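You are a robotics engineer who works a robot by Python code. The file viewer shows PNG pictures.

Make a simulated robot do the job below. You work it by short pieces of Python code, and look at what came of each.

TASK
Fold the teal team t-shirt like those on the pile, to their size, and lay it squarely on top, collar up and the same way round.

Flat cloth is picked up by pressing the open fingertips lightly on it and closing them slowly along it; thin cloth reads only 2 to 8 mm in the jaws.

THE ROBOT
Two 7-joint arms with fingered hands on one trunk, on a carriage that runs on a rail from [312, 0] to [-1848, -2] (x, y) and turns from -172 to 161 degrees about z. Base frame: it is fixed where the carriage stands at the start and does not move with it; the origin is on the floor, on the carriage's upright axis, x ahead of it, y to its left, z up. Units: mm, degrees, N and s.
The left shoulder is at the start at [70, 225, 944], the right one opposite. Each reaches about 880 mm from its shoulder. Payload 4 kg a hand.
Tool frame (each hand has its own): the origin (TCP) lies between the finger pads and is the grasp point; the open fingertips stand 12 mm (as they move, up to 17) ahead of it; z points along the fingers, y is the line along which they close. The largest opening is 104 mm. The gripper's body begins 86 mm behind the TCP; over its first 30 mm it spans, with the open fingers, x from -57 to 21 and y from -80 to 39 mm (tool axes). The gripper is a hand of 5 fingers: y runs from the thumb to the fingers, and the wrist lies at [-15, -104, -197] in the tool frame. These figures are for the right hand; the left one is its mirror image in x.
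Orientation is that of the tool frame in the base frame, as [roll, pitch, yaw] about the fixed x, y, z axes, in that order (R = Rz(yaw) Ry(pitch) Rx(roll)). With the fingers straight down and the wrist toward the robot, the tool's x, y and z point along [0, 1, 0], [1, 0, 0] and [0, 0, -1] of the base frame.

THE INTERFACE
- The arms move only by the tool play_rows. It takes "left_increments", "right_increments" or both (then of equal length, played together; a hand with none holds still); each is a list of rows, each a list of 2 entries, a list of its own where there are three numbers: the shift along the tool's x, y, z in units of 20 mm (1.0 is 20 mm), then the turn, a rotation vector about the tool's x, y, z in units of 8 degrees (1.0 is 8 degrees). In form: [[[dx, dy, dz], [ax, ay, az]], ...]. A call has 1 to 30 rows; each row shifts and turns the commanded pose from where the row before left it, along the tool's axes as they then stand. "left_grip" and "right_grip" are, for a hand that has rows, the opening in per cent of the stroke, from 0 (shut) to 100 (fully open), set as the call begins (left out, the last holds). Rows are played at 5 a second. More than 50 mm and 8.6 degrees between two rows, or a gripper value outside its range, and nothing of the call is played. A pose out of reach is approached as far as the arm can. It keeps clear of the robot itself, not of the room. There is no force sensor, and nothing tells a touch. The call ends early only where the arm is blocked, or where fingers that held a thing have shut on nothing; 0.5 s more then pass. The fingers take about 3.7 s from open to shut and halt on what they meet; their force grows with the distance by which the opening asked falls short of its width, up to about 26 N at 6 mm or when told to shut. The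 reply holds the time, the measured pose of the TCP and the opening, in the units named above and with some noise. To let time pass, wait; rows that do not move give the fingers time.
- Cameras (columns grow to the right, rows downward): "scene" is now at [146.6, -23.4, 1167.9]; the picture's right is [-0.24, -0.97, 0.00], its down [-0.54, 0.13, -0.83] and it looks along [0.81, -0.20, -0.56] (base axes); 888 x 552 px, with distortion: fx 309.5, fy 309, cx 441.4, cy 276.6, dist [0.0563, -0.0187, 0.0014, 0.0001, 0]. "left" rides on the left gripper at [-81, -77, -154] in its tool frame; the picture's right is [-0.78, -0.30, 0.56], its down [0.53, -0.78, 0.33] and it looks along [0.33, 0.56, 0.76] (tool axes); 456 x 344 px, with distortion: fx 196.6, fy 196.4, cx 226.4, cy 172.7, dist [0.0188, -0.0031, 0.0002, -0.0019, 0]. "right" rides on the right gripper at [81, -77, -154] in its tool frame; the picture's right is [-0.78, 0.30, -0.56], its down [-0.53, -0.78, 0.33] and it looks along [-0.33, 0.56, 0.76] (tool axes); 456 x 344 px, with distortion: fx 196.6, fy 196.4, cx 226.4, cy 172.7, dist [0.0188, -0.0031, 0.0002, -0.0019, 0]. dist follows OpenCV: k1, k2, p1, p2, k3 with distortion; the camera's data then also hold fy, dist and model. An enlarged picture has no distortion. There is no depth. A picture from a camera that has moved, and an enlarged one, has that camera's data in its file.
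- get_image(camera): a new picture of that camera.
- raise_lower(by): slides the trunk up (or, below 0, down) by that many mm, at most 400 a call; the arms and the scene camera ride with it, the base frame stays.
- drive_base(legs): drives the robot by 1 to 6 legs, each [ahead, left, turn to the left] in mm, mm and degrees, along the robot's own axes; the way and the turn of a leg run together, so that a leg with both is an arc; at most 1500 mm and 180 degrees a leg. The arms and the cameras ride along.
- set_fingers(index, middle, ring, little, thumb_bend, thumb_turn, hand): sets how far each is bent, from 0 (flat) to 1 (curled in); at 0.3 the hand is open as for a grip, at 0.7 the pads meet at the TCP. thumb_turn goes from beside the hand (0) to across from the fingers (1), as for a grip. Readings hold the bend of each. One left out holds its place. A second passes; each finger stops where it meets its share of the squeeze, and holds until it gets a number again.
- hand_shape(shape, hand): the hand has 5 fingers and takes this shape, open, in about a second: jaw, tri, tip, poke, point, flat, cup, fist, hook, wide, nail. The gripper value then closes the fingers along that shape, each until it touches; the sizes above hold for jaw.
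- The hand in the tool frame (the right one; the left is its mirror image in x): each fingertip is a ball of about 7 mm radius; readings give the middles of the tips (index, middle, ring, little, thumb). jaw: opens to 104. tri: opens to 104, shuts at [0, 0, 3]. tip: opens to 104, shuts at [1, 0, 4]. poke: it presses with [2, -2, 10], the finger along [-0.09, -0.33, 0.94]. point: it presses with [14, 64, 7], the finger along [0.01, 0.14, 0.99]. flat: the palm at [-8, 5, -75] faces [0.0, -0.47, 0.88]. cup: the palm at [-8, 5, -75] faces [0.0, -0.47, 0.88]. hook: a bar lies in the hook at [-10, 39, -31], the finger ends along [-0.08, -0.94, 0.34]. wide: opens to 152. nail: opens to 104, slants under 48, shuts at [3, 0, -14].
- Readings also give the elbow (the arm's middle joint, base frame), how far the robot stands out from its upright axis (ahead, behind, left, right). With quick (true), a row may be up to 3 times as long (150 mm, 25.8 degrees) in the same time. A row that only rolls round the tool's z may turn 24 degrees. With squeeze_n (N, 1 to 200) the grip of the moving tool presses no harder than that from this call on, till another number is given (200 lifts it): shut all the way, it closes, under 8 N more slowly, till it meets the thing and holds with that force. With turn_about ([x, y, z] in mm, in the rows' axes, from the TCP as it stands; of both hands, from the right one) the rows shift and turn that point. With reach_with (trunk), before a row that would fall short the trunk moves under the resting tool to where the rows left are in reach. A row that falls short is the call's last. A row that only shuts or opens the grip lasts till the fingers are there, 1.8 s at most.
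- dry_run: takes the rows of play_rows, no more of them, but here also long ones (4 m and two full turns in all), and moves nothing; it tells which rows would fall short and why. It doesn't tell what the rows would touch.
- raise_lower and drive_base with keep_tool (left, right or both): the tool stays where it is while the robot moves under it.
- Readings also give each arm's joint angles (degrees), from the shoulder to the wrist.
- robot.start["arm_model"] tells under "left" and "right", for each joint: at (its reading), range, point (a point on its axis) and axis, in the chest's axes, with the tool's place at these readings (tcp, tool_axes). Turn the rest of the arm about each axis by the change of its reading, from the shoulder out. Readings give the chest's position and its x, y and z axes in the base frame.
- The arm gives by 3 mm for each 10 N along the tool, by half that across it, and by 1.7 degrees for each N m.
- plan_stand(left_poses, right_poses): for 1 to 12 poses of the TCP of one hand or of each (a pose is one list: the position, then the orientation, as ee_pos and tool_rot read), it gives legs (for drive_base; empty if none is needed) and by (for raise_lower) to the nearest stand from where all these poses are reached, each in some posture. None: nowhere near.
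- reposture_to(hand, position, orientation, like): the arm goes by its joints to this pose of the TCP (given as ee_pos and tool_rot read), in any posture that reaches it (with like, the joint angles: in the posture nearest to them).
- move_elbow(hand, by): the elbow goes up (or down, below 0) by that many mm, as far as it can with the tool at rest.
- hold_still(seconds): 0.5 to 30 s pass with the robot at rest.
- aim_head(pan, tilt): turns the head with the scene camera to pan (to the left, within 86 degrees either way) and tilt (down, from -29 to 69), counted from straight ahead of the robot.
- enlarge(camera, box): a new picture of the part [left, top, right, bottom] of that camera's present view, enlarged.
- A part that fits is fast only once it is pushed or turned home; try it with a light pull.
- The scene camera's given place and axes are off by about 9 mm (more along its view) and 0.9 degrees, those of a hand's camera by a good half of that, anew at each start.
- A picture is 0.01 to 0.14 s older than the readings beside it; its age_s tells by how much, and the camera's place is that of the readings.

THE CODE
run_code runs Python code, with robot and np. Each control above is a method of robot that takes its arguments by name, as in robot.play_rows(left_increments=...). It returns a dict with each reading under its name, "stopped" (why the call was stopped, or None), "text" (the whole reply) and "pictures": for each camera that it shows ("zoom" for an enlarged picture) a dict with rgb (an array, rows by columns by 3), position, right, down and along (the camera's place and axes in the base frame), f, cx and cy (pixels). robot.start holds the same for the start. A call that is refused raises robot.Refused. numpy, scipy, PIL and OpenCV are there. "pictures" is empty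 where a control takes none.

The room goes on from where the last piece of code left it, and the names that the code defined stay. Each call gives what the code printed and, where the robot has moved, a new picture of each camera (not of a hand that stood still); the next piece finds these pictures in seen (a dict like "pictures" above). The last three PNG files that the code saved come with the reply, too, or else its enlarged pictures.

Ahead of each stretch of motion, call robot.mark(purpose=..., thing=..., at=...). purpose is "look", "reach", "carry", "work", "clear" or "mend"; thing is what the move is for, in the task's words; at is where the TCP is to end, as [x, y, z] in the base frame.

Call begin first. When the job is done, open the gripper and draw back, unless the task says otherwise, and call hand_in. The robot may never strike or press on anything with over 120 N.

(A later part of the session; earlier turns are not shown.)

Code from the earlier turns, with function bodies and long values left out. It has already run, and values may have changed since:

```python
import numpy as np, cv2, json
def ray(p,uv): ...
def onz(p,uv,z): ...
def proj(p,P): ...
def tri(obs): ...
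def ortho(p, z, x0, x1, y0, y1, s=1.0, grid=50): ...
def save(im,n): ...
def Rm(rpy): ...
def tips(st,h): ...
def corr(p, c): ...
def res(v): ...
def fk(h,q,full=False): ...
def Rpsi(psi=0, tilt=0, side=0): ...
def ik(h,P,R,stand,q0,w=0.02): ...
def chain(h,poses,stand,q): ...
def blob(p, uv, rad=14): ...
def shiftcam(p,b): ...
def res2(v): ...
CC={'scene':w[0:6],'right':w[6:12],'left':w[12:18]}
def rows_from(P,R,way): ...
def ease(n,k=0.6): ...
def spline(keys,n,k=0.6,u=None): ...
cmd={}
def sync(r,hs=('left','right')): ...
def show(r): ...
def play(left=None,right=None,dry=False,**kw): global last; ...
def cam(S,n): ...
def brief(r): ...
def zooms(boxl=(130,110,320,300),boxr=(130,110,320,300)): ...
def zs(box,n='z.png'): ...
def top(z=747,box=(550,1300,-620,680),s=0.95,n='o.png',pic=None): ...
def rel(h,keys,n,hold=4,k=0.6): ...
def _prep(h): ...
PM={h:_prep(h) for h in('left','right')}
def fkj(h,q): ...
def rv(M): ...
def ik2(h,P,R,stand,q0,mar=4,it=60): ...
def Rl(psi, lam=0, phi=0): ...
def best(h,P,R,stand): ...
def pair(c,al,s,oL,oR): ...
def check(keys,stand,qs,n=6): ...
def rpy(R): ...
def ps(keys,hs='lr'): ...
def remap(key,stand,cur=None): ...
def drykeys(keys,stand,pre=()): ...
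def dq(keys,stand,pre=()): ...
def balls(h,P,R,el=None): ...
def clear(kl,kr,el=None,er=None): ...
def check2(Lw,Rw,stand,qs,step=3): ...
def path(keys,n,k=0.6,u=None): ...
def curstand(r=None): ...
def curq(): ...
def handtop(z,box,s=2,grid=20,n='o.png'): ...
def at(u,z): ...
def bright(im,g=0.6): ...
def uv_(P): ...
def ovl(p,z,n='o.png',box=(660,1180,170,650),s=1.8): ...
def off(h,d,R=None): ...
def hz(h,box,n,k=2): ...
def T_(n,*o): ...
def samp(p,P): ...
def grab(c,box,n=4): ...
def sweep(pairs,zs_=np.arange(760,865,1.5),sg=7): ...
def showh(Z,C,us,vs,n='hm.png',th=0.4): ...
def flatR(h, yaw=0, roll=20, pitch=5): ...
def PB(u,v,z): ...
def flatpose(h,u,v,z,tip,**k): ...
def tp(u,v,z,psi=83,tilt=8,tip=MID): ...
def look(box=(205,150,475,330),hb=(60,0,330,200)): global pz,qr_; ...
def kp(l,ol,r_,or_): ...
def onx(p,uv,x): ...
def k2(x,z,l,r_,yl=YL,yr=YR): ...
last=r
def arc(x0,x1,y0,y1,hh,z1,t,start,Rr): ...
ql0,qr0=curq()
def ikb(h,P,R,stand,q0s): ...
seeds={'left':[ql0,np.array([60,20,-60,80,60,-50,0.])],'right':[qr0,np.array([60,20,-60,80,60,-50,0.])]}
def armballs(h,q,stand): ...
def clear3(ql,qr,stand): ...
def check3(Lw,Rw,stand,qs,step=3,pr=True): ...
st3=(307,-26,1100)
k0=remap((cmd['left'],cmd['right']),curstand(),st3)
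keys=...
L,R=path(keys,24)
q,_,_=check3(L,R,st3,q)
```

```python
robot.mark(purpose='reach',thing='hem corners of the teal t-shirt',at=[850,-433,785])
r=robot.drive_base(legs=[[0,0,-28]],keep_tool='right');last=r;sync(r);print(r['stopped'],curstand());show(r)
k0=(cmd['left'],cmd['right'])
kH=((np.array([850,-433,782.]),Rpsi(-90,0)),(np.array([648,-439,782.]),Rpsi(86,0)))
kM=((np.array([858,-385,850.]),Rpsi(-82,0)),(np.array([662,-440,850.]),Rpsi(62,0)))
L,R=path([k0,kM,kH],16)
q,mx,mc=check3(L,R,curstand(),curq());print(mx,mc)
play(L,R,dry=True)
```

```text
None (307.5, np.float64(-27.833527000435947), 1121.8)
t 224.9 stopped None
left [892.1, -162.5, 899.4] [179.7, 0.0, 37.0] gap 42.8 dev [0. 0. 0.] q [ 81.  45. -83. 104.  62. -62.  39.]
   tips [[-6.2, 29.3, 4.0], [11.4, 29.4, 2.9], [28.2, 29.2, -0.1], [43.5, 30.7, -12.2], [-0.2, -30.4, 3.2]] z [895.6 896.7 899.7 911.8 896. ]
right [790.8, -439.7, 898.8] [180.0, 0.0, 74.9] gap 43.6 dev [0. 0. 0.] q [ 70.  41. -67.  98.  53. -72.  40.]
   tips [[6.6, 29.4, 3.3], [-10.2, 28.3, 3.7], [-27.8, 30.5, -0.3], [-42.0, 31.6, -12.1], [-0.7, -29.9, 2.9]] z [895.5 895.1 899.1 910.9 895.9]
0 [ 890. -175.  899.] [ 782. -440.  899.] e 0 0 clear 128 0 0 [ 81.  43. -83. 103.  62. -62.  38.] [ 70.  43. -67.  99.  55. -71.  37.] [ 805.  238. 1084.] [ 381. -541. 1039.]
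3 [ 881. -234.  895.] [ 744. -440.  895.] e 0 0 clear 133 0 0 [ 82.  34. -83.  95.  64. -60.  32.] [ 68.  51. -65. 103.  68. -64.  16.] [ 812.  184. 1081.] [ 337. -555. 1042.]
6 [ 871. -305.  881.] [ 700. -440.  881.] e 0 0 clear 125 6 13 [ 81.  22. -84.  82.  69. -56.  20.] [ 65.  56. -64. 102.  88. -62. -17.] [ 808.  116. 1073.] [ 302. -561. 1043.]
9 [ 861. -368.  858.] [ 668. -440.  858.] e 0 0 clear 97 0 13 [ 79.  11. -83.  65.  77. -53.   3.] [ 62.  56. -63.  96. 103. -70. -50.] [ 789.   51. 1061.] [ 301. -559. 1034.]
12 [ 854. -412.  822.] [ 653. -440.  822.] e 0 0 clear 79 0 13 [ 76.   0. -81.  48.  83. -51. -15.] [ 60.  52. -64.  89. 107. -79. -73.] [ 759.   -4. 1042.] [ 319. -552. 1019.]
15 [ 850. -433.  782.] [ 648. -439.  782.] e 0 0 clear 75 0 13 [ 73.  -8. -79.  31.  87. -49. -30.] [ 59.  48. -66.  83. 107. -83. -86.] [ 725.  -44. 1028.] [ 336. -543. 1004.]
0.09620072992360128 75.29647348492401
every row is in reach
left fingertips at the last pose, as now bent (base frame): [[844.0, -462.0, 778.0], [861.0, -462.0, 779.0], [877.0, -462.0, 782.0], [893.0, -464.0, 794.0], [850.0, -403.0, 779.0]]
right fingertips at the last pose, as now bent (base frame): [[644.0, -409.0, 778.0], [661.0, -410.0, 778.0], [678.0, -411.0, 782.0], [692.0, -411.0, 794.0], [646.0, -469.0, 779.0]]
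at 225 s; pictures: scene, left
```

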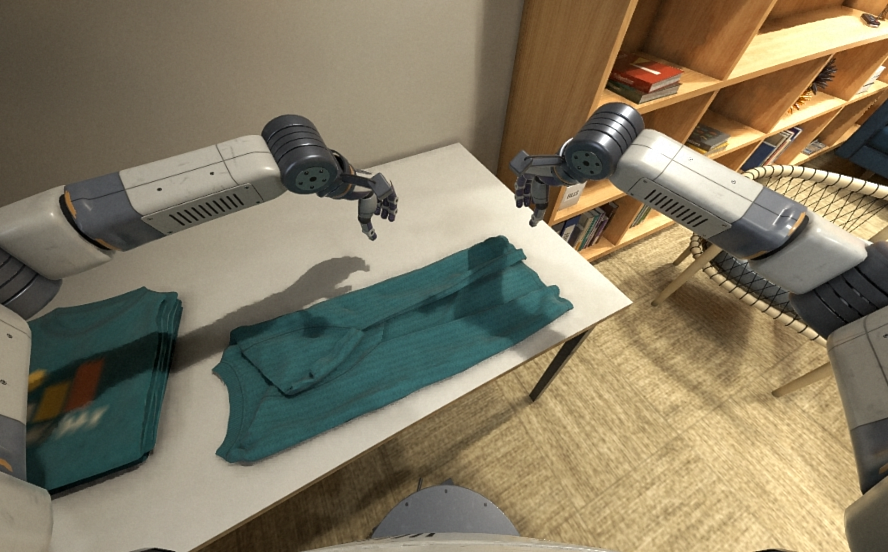

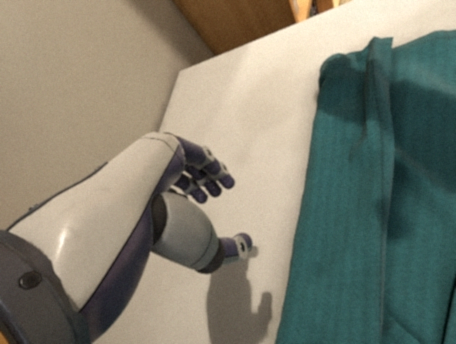

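```python
box=(590,920,-540,-340)
ps=zs((450,200,620,350),'z.png')
ims=[bright(ortho(ps,746,*box,s=2,grid=20))]
for h in('left','right'):
    pc=corr(robot.get_image(camera=h)['pictures'][h],CC[h]);ims.append(bright(ortho(pc,746,*box,s=2,grid=20)))
save(np.hstack(ims),'o.png')
```

```text
at 225 s; pictures: z.png, o.png
```

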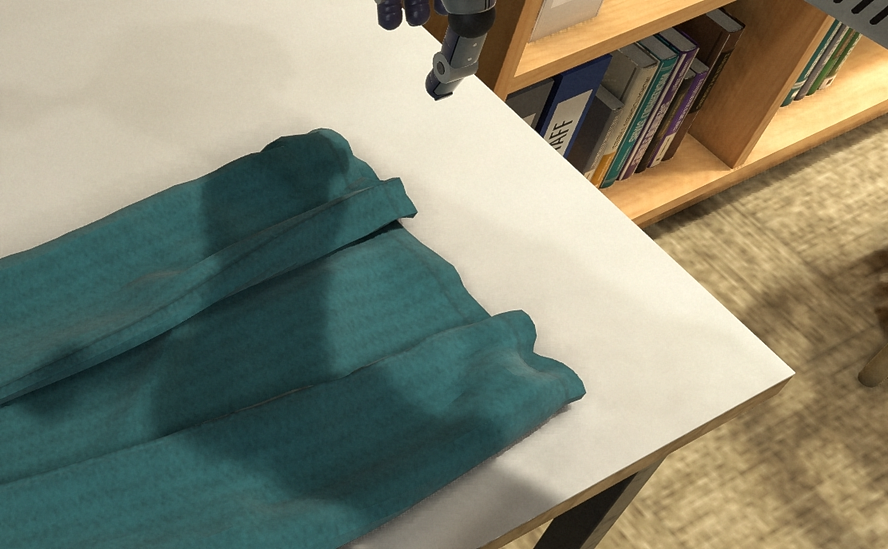

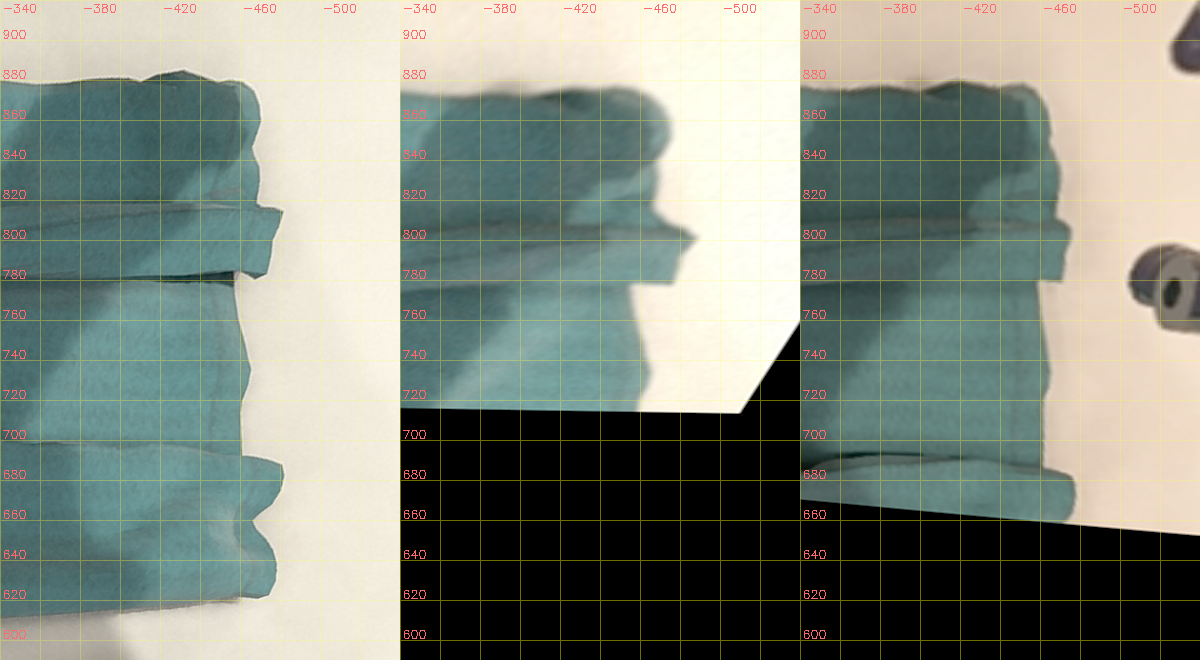

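```python
kH=((np.array([847,-433,768.]),Rpsi(-90,1.2)),(np.array([647,-437,768.]),Rpsi(88,1.2)))
kH1=((np.array([848,-428,795.]),Rpsi(-89,1.2)),(np.array([649,-437,795.]),Rpsi(84,1.2)))
L,R=path([k0,kM,kH1,kH],17)
r=play(L,R,left_grip=42,right_grip=42);show(r)
zooms()
```

```text
t 229.4 stopped None
left [847.5, -433.2, 768.0] [178.9, 0.1, 0.3] gap 42.8 dev [ 0.5 -0.2  0. ] q [ 72.  -8. -82.  32.  90. -46. -31.]
   tips [[-6.2, 29.3, 4.0], [11.4, 29.4, 2.9], [28.2, 29.2, -0.1], [43.5, 30.7, -12.2], [-0.2, -30.4, 3.2]] z [764.6 765.6 768.6 780.7 764.2]
right [646.7, -436.7, 768.2] [178.9, 0.0, 177.8] gap 43.6 dev [-0.3  0.3  0.2] q [ 56.  47. -65.  81. 106. -84. -89.]
   tips [[6.6, 29.4, 3.3], [-10.2, 28.3, 3.7], [-27.8, 30.5, -0.3], [-42.0, 31.6, -12.1], [-0.7, -29.9, 2.9]] z [765.5 765.  769.1 780.9 764.7]
at 229 s; pictures: scene, right, left, h.png
```

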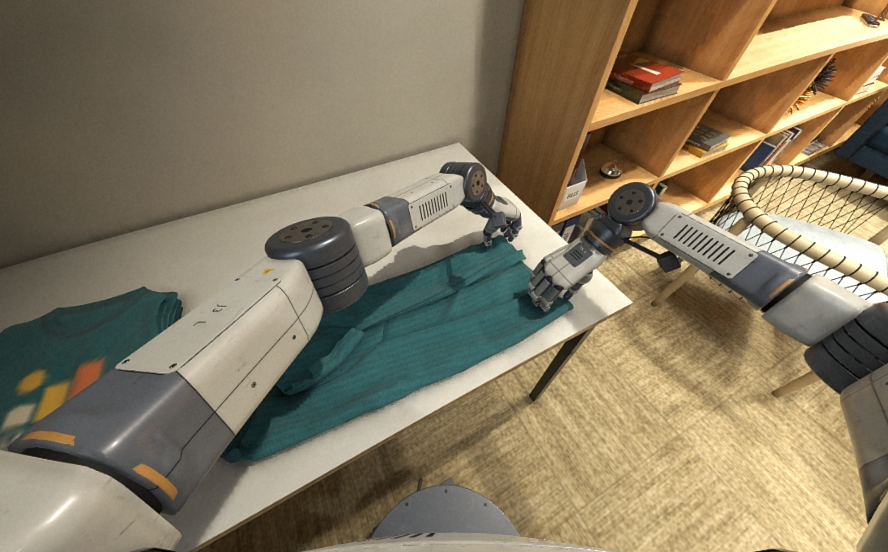

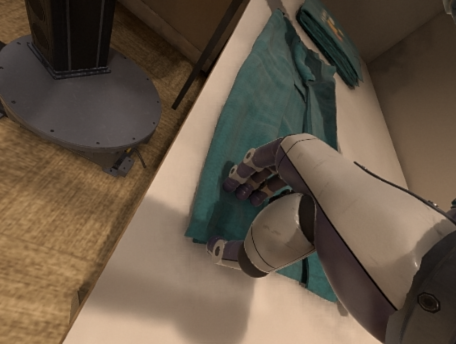

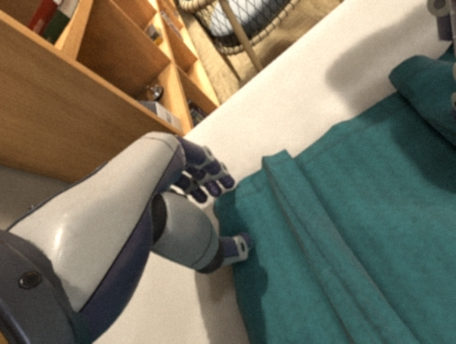

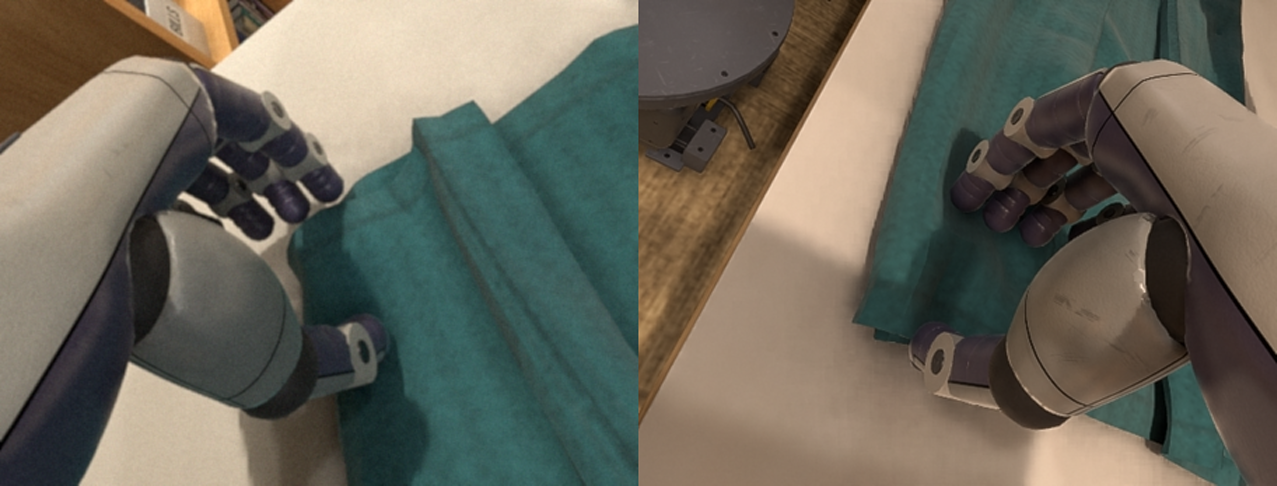

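```python
def zto(zl,zr,n=4,dl=(0,0),dr=(0,0),**kw):
    a=(np.array([cmd['left'][0][0]+dl[0],cmd['left'][0][1]+dl[1],zl]),cmd['left'][1]);b=(np.array([cmd['right'][0][0]+dr[0],cmd['right'][0][1]+dr[1],zr]),cmd['right'][1])
    L,R=path([(cmd['left'],cmd['right']),(a,b)],n)
    return play(L,R,**kw)
r=zto(753,753,4,dl=(-2,1));brief(r)
zooms()
handtop(746,(600,900,-510,-370),s=2.5)
```

```text
l cmd z 753.0 dev [1.1 0.  2.8] rot [178.9, 0.0, 0.3] gap 43.6 tips [[29.3, 4.0], [29.4, 2.9], [-29.4, 2.4]] None
r cmd z 753.0 dev [-0.3  0.8  2. ] rot [178.7, 0.1, 177.8] gap 43.6 tips [[27.9, 3.9], [28.3, 3.7], [-29.9, 2.9]] None
at 232 s; pictures: scene, right, left, h.png, o.png
```

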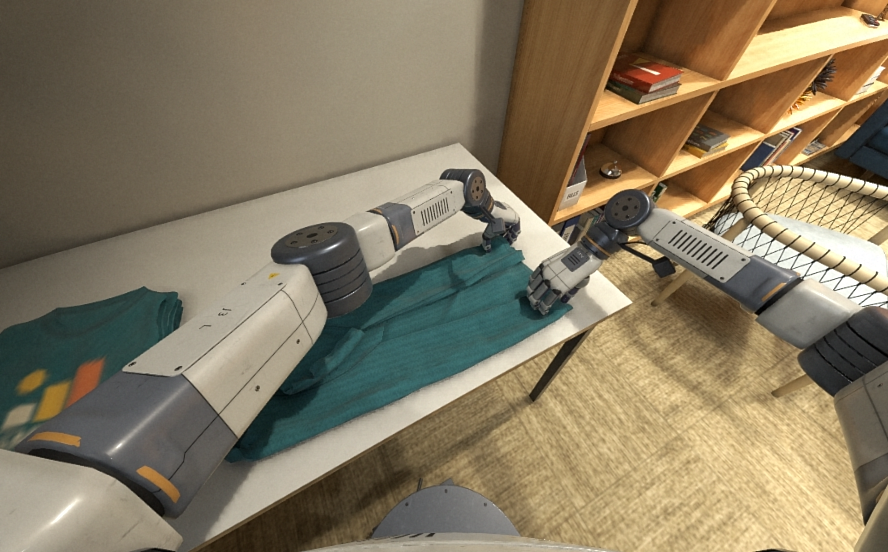

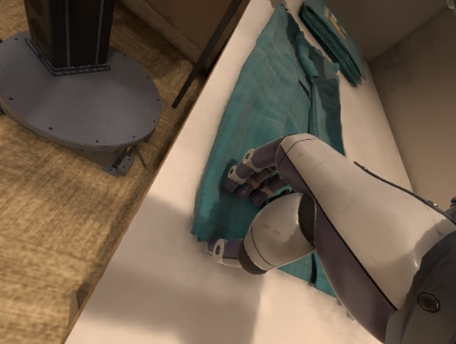

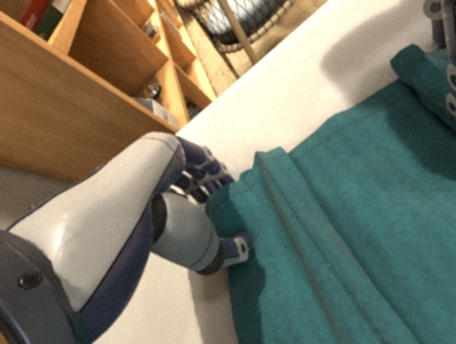

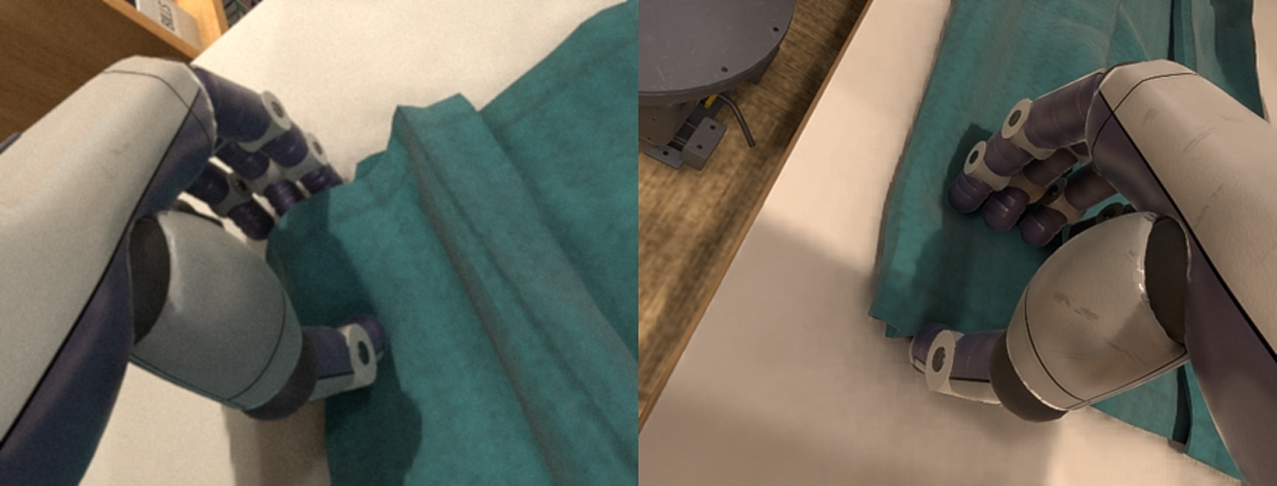

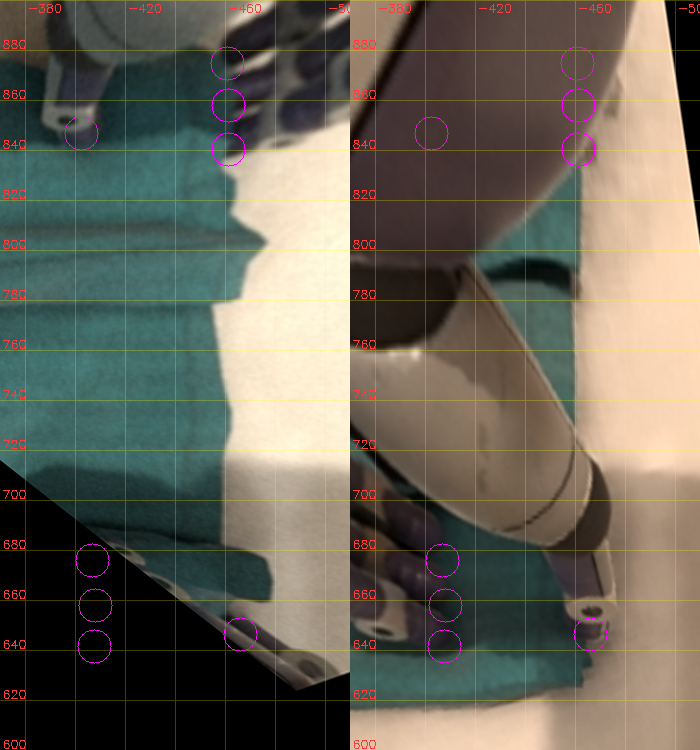

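```python
robot.mark(purpose='work',thing='hem of the teal t-shirt, folded up to the collar',at=[872,130,780])
r=zto(752.7,752,10,left_grip=0,right_grip=0);brief(r)
zooms()
```

```text
l cmd z 752.7 dev [0.4 0.1 3.1] rot [178.9, 0.1, 0.3] gap 0.0 tips [[-0.3, 3.1], [-0.5, 4.2], [-16.0, 1.9]] None
r cmd z 752.0 dev [0.6 1.2 3.4] rot [178.8, 0.2, 177.8] gap 0.8 tips [[7.8, 4.0], [6.8, 4.2], [-10.4, 2.6]] None
at 238 s; pictures: scene, right, left, h.png
```

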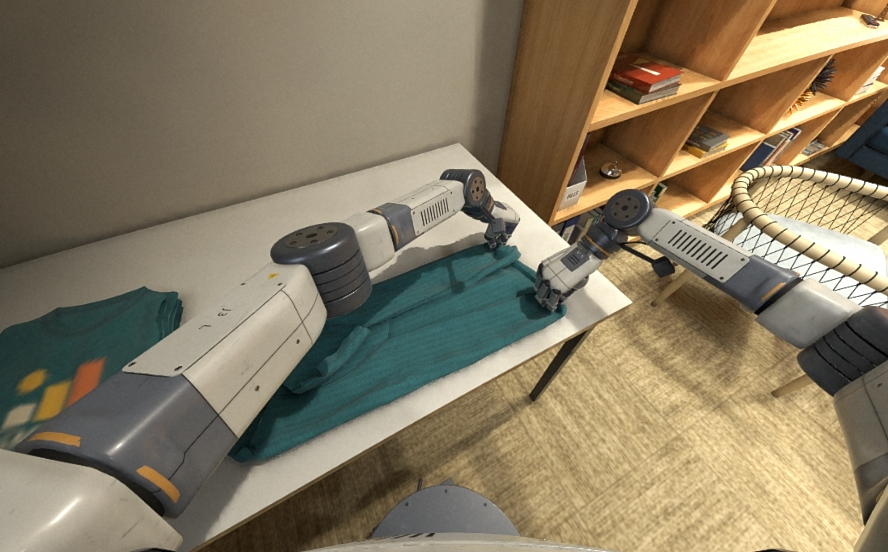

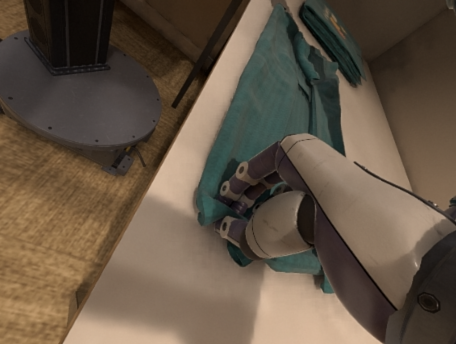

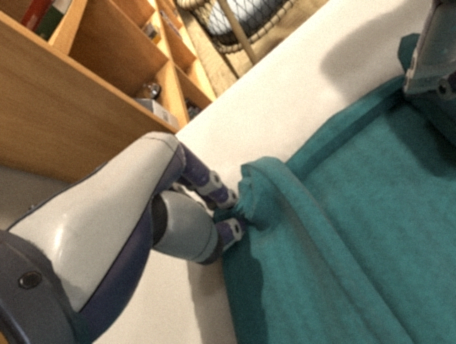

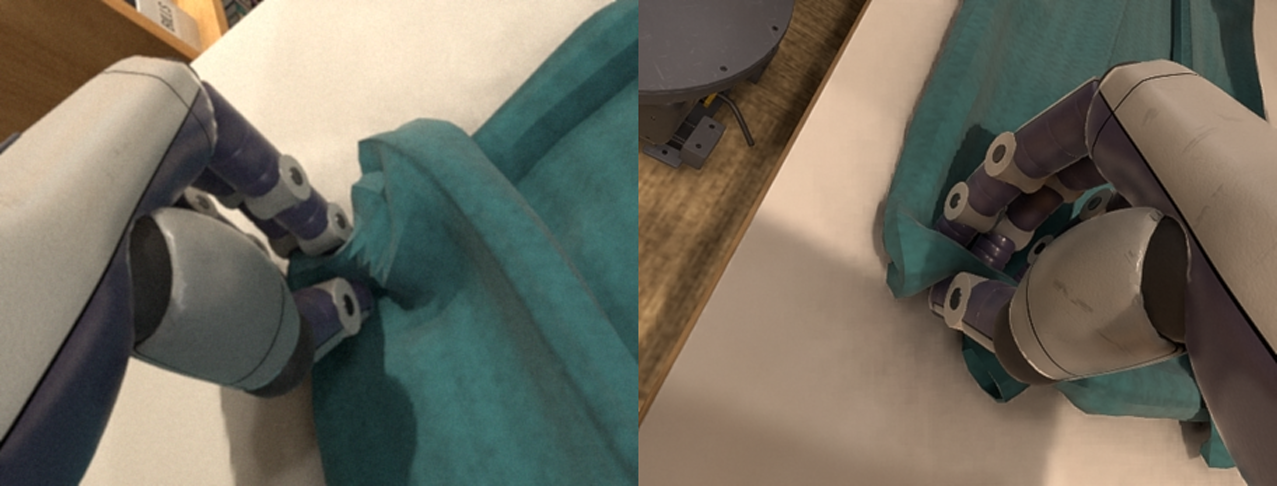

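```python
def k3(y,z,t,ll=0,lr=0,psl=-90,psr=88):
    xl=845+t*(871-845);xr=647+t*(668-647)
    return kp((xl,y+2,z),(psl,ll,-90),(xr,y-2,z),(psr,lr,-90))
A=[(cmd['left'],cmd['right']),k3(-425,795,0.02),k3(-385,860,0.1),k3(-335,915,0.18)]
L,R=path(A,10)
r=play(L,R);brief(r)
zooms((100,80,380,340),(100,80,380,340))
ps=zs((380,130,660,400),'z.png')
```

```text
l cmd z 915.0 dev [0.9 0.4 0.2] rot [-179.9, 0.1, 0.0] gap 0.0 tips [[-0.3, 3.1], [-0.5, 4.2], [-16.0, 1.9]] None
r cmd z 915.0 dev [-0.4  0.7  0. ] rot [179.8, -0.2, 177.9] gap 0.8 tips [[7.8, 4.0], [6.8, 4.2], [-10.4, 2.6]] None
at 244 s; pictures: scene, right, left, h.png, z.png
```

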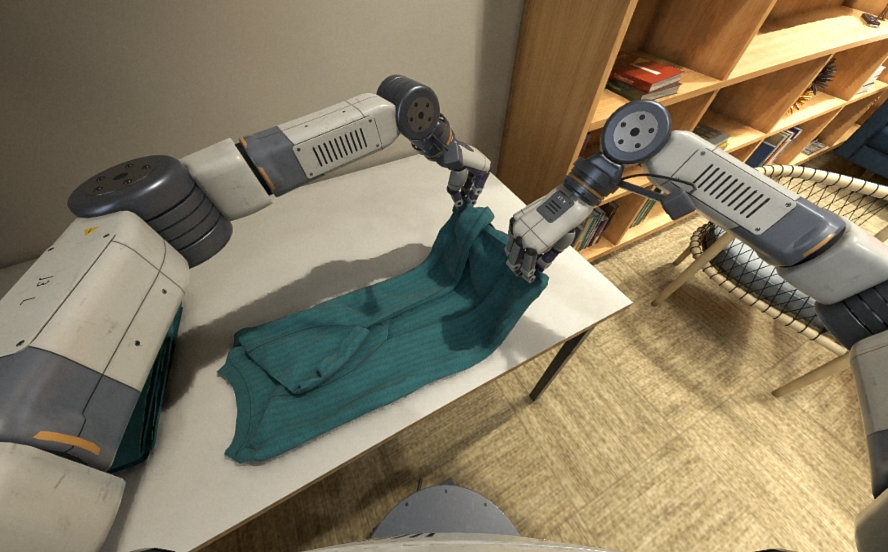

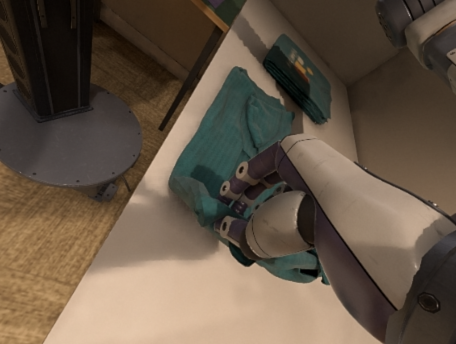

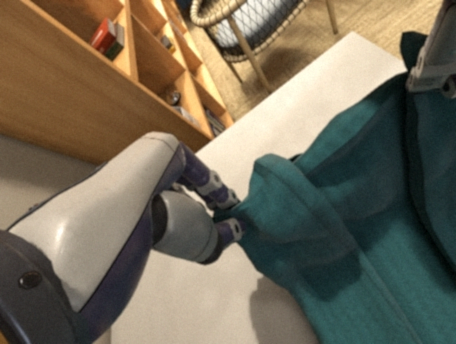

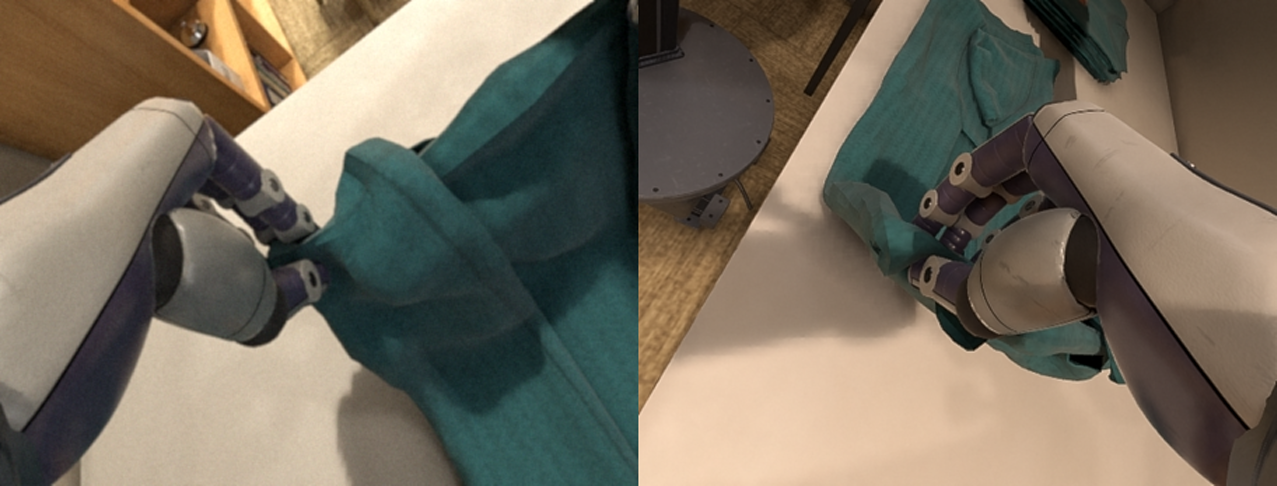

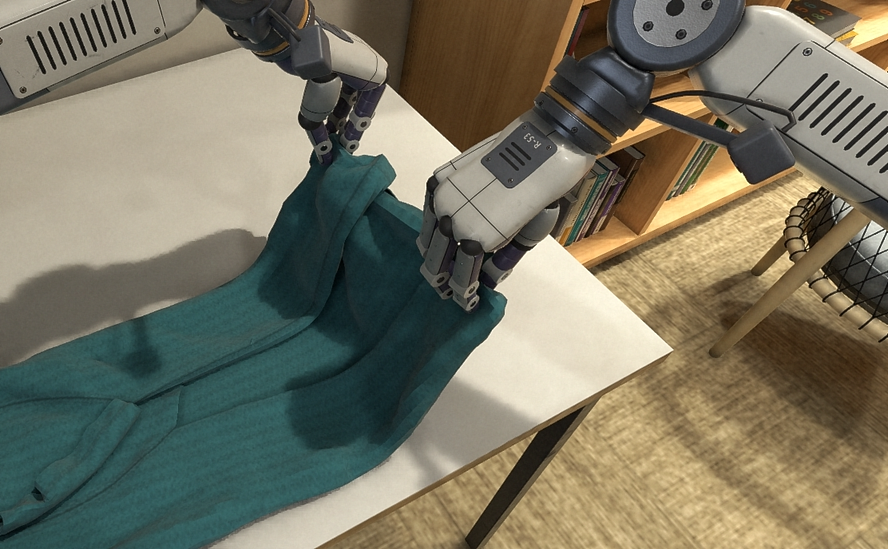

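```python
ps=zs((190,270,430,480),'z.png')
save(bright(ortho(ps,745,590,930,-180,260,s=2,grid=20)),'o.png')
B=[(cmd['left'],cmd['right']),k3(-240,992,0.35),k3(-150,1020,0.5),k3(-55,985,0.68,5,3),k3(35,900,0.85,12,6),k3(75,850,0.93,18,8),k3(118,785,1,22,10)]
L,R=path(B,22)
q,mx,mc=check3(L,R,curstand(),curq());print(mx,mc)
_=play(L,R,dry=True)
```

```text
0 [ 850. -324.  925.] [ 651. -328.  925.] e 0 0 clear 73 0 13 [ 85.  19. -81.  75.  88. -59.  -8.] [ 69.  45. -62. 102. 111. -87. -60.] [ 806.   94. 1094.] [ 373. -544. 1041.]
3 [ 852. -279.  967.] [ 653. -283.  967.] e 0 0 clear 73 0 13 [ 88.  26. -79.  83.  91. -63.  -7.] [ 74.  40. -62. 106. 112. -87. -50.] [ 814.  137. 1113.] [ 401. -536. 1056.]
6 [ 856. -205. 1007.] [ 656. -209. 1007.] e 0 0 clear 73 0 13 [ 90.  38. -76.  93.  95. -67.  -7.] [ 79.  31. -62. 108. 112. -85. -38.] [ 813.  205. 1126.] [ 451. -513. 1076.]
9 [ 860. -108. 1012.] [ 659. -112. 1012.] e 0 0 clear 74 0 13 [ 88.  54. -72. 103. 101. -67. -13.] [ 83.  19. -67. 109. 106. -79. -25.] [ 788.  299. 1119.] [ 511. -464. 1091.]
12 [864. -20. 961.] [663. -24. 961.] e 0 0 clear 76 0 13 [ 77.  72. -71. 111. 108. -58. -29.] [ 82.   6. -76. 106.  96. -73. -17.] [ 730.  390. 1100.] [ 557. -402. 1082.]
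15 [868.  46. 889.] [665.  42. 889.] e 0 0 clear 78 0 13 [ 64.  83. -73. 109. 124. -46. -55.] [ 78.  -5. -85. 100.  86. -68. -13.] [ 679.  438. 1101.] [ 580. -343. 1056.]
18 [870.  93. 827.] [667.  89. 827.] e 0 0 clear 81 0 13 [ 53.  87. -77. 103. 147. -41. -87.] [ 74. -13. -92.  91.  80. -64. -12.] [ 661.  450. 1103.] [ 587. -292. 1031.]
21 [871. 120. 785.] [668. 116. 785.] e 0 0 clear 82 0 13 [  48.   86.  -79.   96.  160.  -43. -104.] [ 70. -18. -96.  85.  77. -62. -13.] [ 663.  449. 1096.] [ 586. -259. 1014.]
0.0837000504289565 72.53131881867725
every row is in reach
left fingertips at the last pose, as now bent (base frame): [[865.0, 119.0, 782.0], [880.0, 119.0, 781.0], [898.0, 120.0, 785.0], [914.0, 123.0, 798.0], [871.0, 134.0, 777.0]]
right fingertips at the last pose, as now bent (base frame): [[660.0, 123.0, 780.0], [678.0, 122.0, 780.0], [696.0, 118.0, 784.0], [711.0, 119.0, 797.0], [668.0, 105.0, 784.0]]
at 244 s; pictures: scene, z.png, o.png
```

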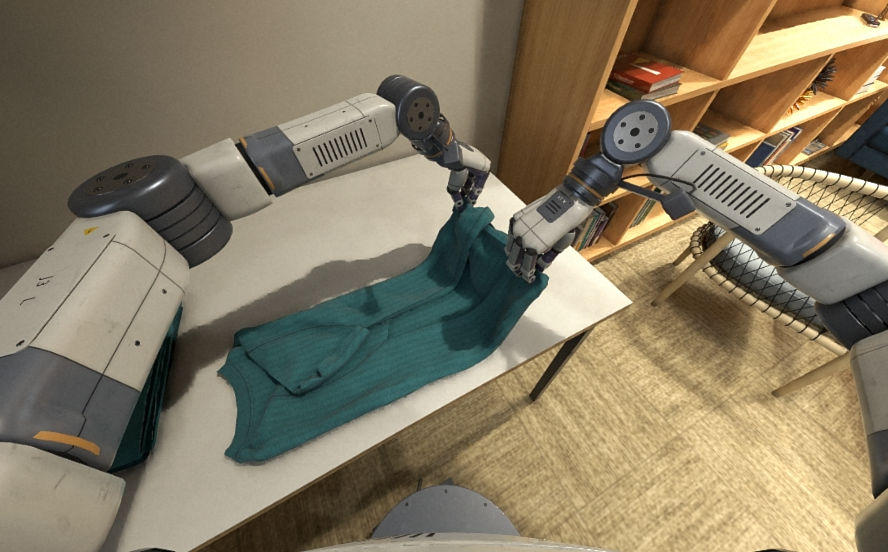

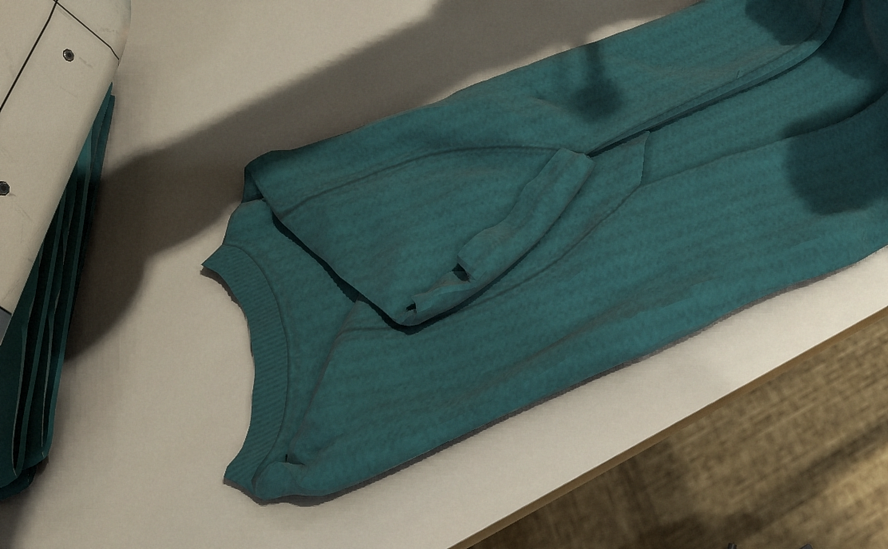

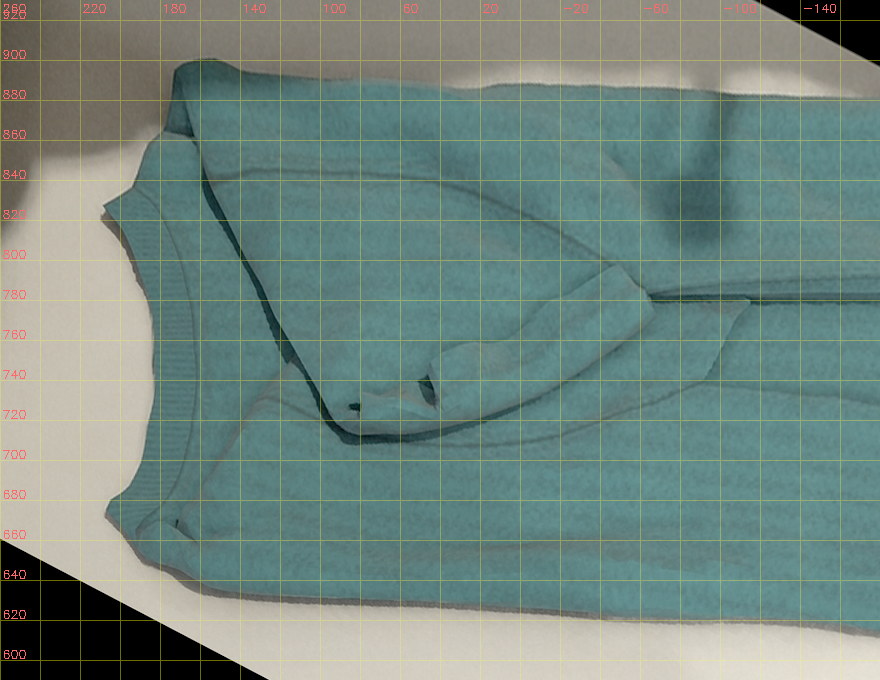

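```python
def k3(y,z,t,ll=0,lr=0,psl=-90,psr=88):
    xl=846+t*(863-846);xr=647+t*(661-647)
    return kp((xl,y+2,z),(psl,ll,-90),(xr,y-2,z),(psr,lr,-90))
B=[(cmd['left'],cmd['right']),k3(-240,992,0.35),k3(-150,1020,0.5),k3(-55,985,0.68,4,3),k3(30,903,0.85,9,6),k3(72,850,0.93,12,8)]
L,R=path(B,20)
r=play(L,R);brief(r)
ps=zs((150,200,480,480),'z.png')
save(bright(ortho(ps,750,590,930,-220,260,s=2,grid=20)),'o.png')
```

```text
l cmd z 850.0 dev [0.8 0.4 0.3] rot [168.3, 0.0, 0.1] gap 0.0 tips [[0.5, 3.6], [-0.5, 4.2], [-16.0, 1.9]] None
r cmd z 850.0 dev [ 0.3  0.5 -0.3] rot [-172.0, 0.5, 177.8] gap 0.0 tips [[3.9, 3.5], [5.5, 4.2], [-12.1, 2.9]] None
at 249 s; pictures: scene, right, left, z.png, o.png
```

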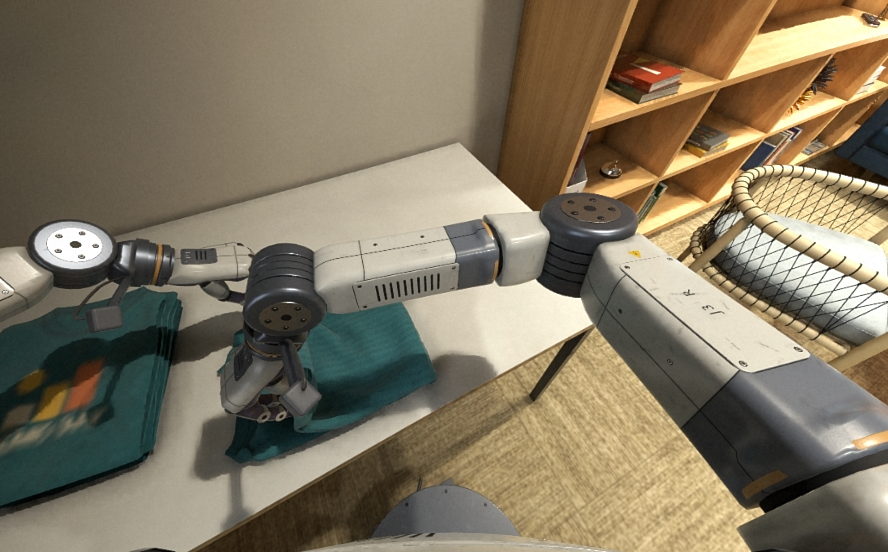

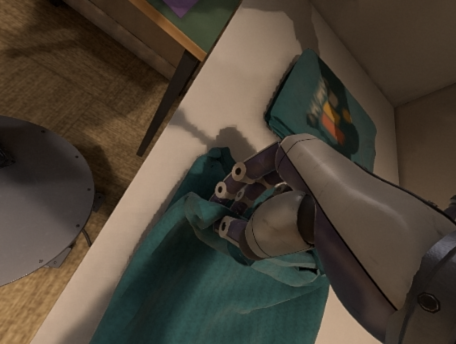

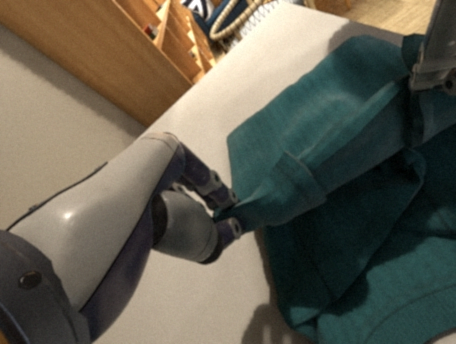

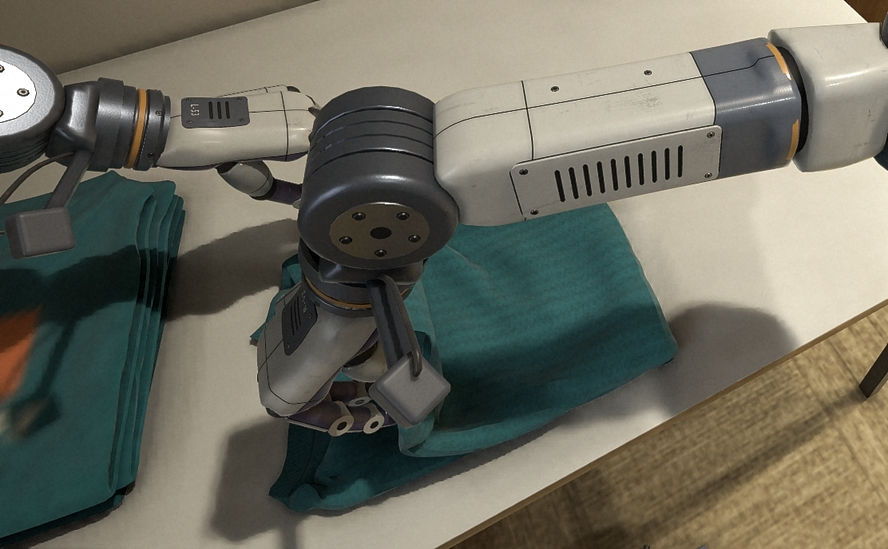

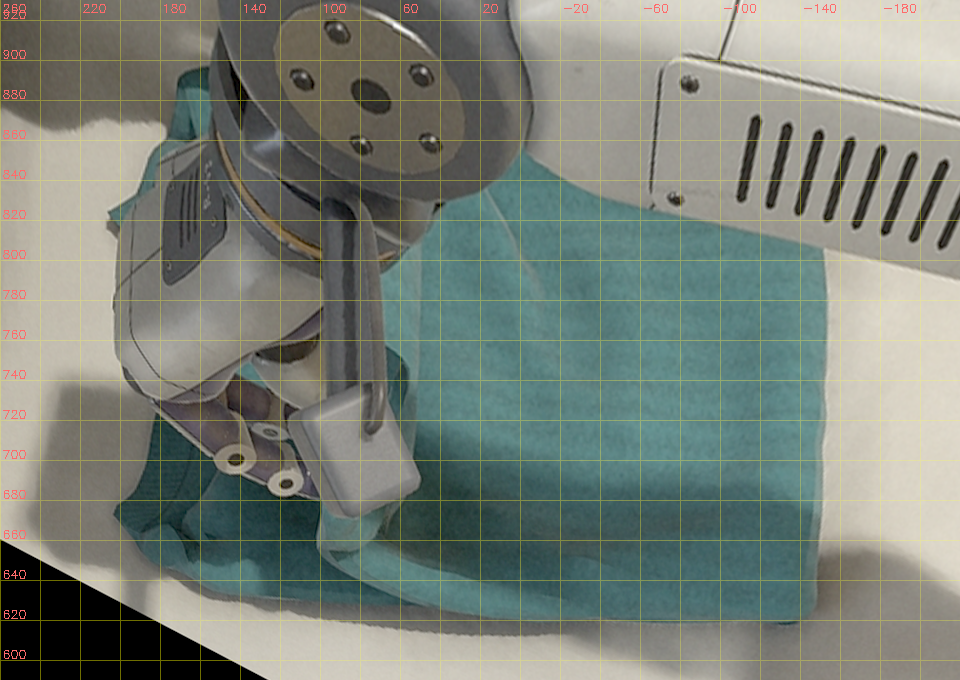

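```python
pl=hz('left',(200,10,456,344),'hl.png',k=1)
pl0=corr(robot.get_image(camera='left')['pictures']['left'],CC['left'])
a=bright(ortho(pl0,750,590,930,-220,260,s=1.6,grid=20))
pr0=corr(robot.get_image(camera='right')['pictures']['right'],CC['right'])
b=bright(ortho(pr0,746,590,930,-60,260,s=1.6,grid=20))
save(np.hstack([a,b]),'o.png')
```

```text
at 254 s; pictures: hl.png, o.png
```

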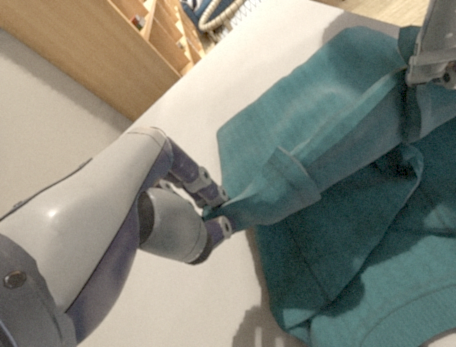

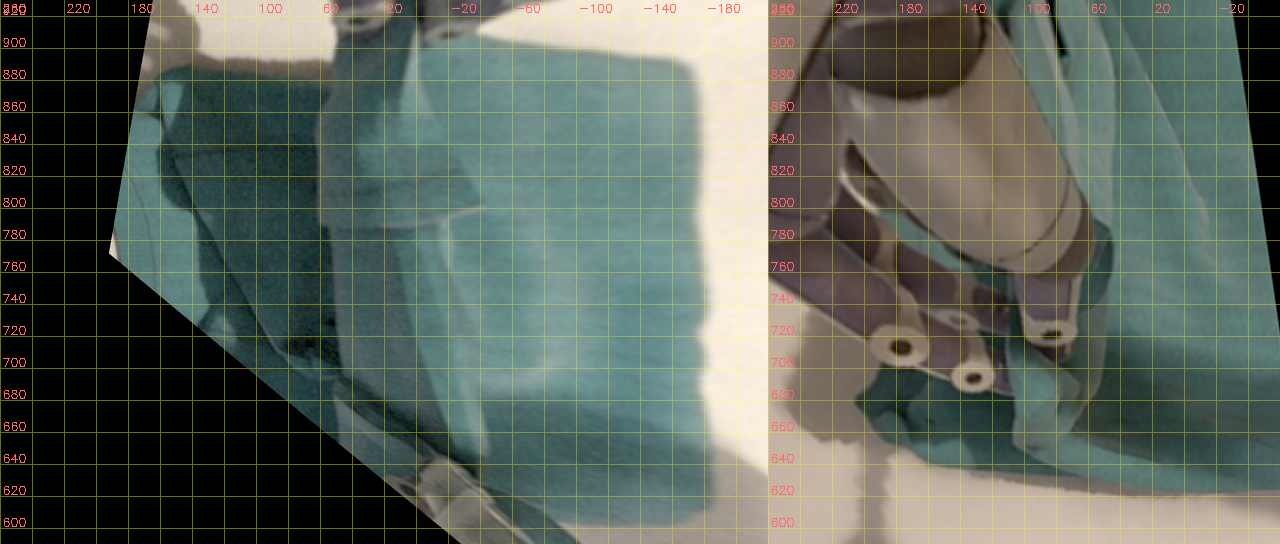

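```python
B=[(cmd['left'],cmd['right']),k3(56,910,0.9,10,7),k3(36,958,0.86,8,6)]
L,R=path(B,7)
r=play(L,R);brief(r)
ps=zs((150,200,480,480),'z.png')
save(bright(ortho(ps,750,590,930,-220,260,s=2,grid=20)),'o.png')
```

```text
l cmd z 958.0 dev [1.  0.1 0.2] rot [172.1, 0.1, 0.1] gap 0.0 tips [[0.5, 3.6], [-0.5, 4.2], [-16.0, 1.9]] None
r cmd z 958.0 dev [ 0.3  0.4 -0.3] rot [-173.8, 0.1, 177.8] gap 0.0 tips [[3.9, 3.5], [5.5, 4.2], [-12.1, 3.8]] None
at 260 s; pictures: scene, right, left, z.png, o.png
```

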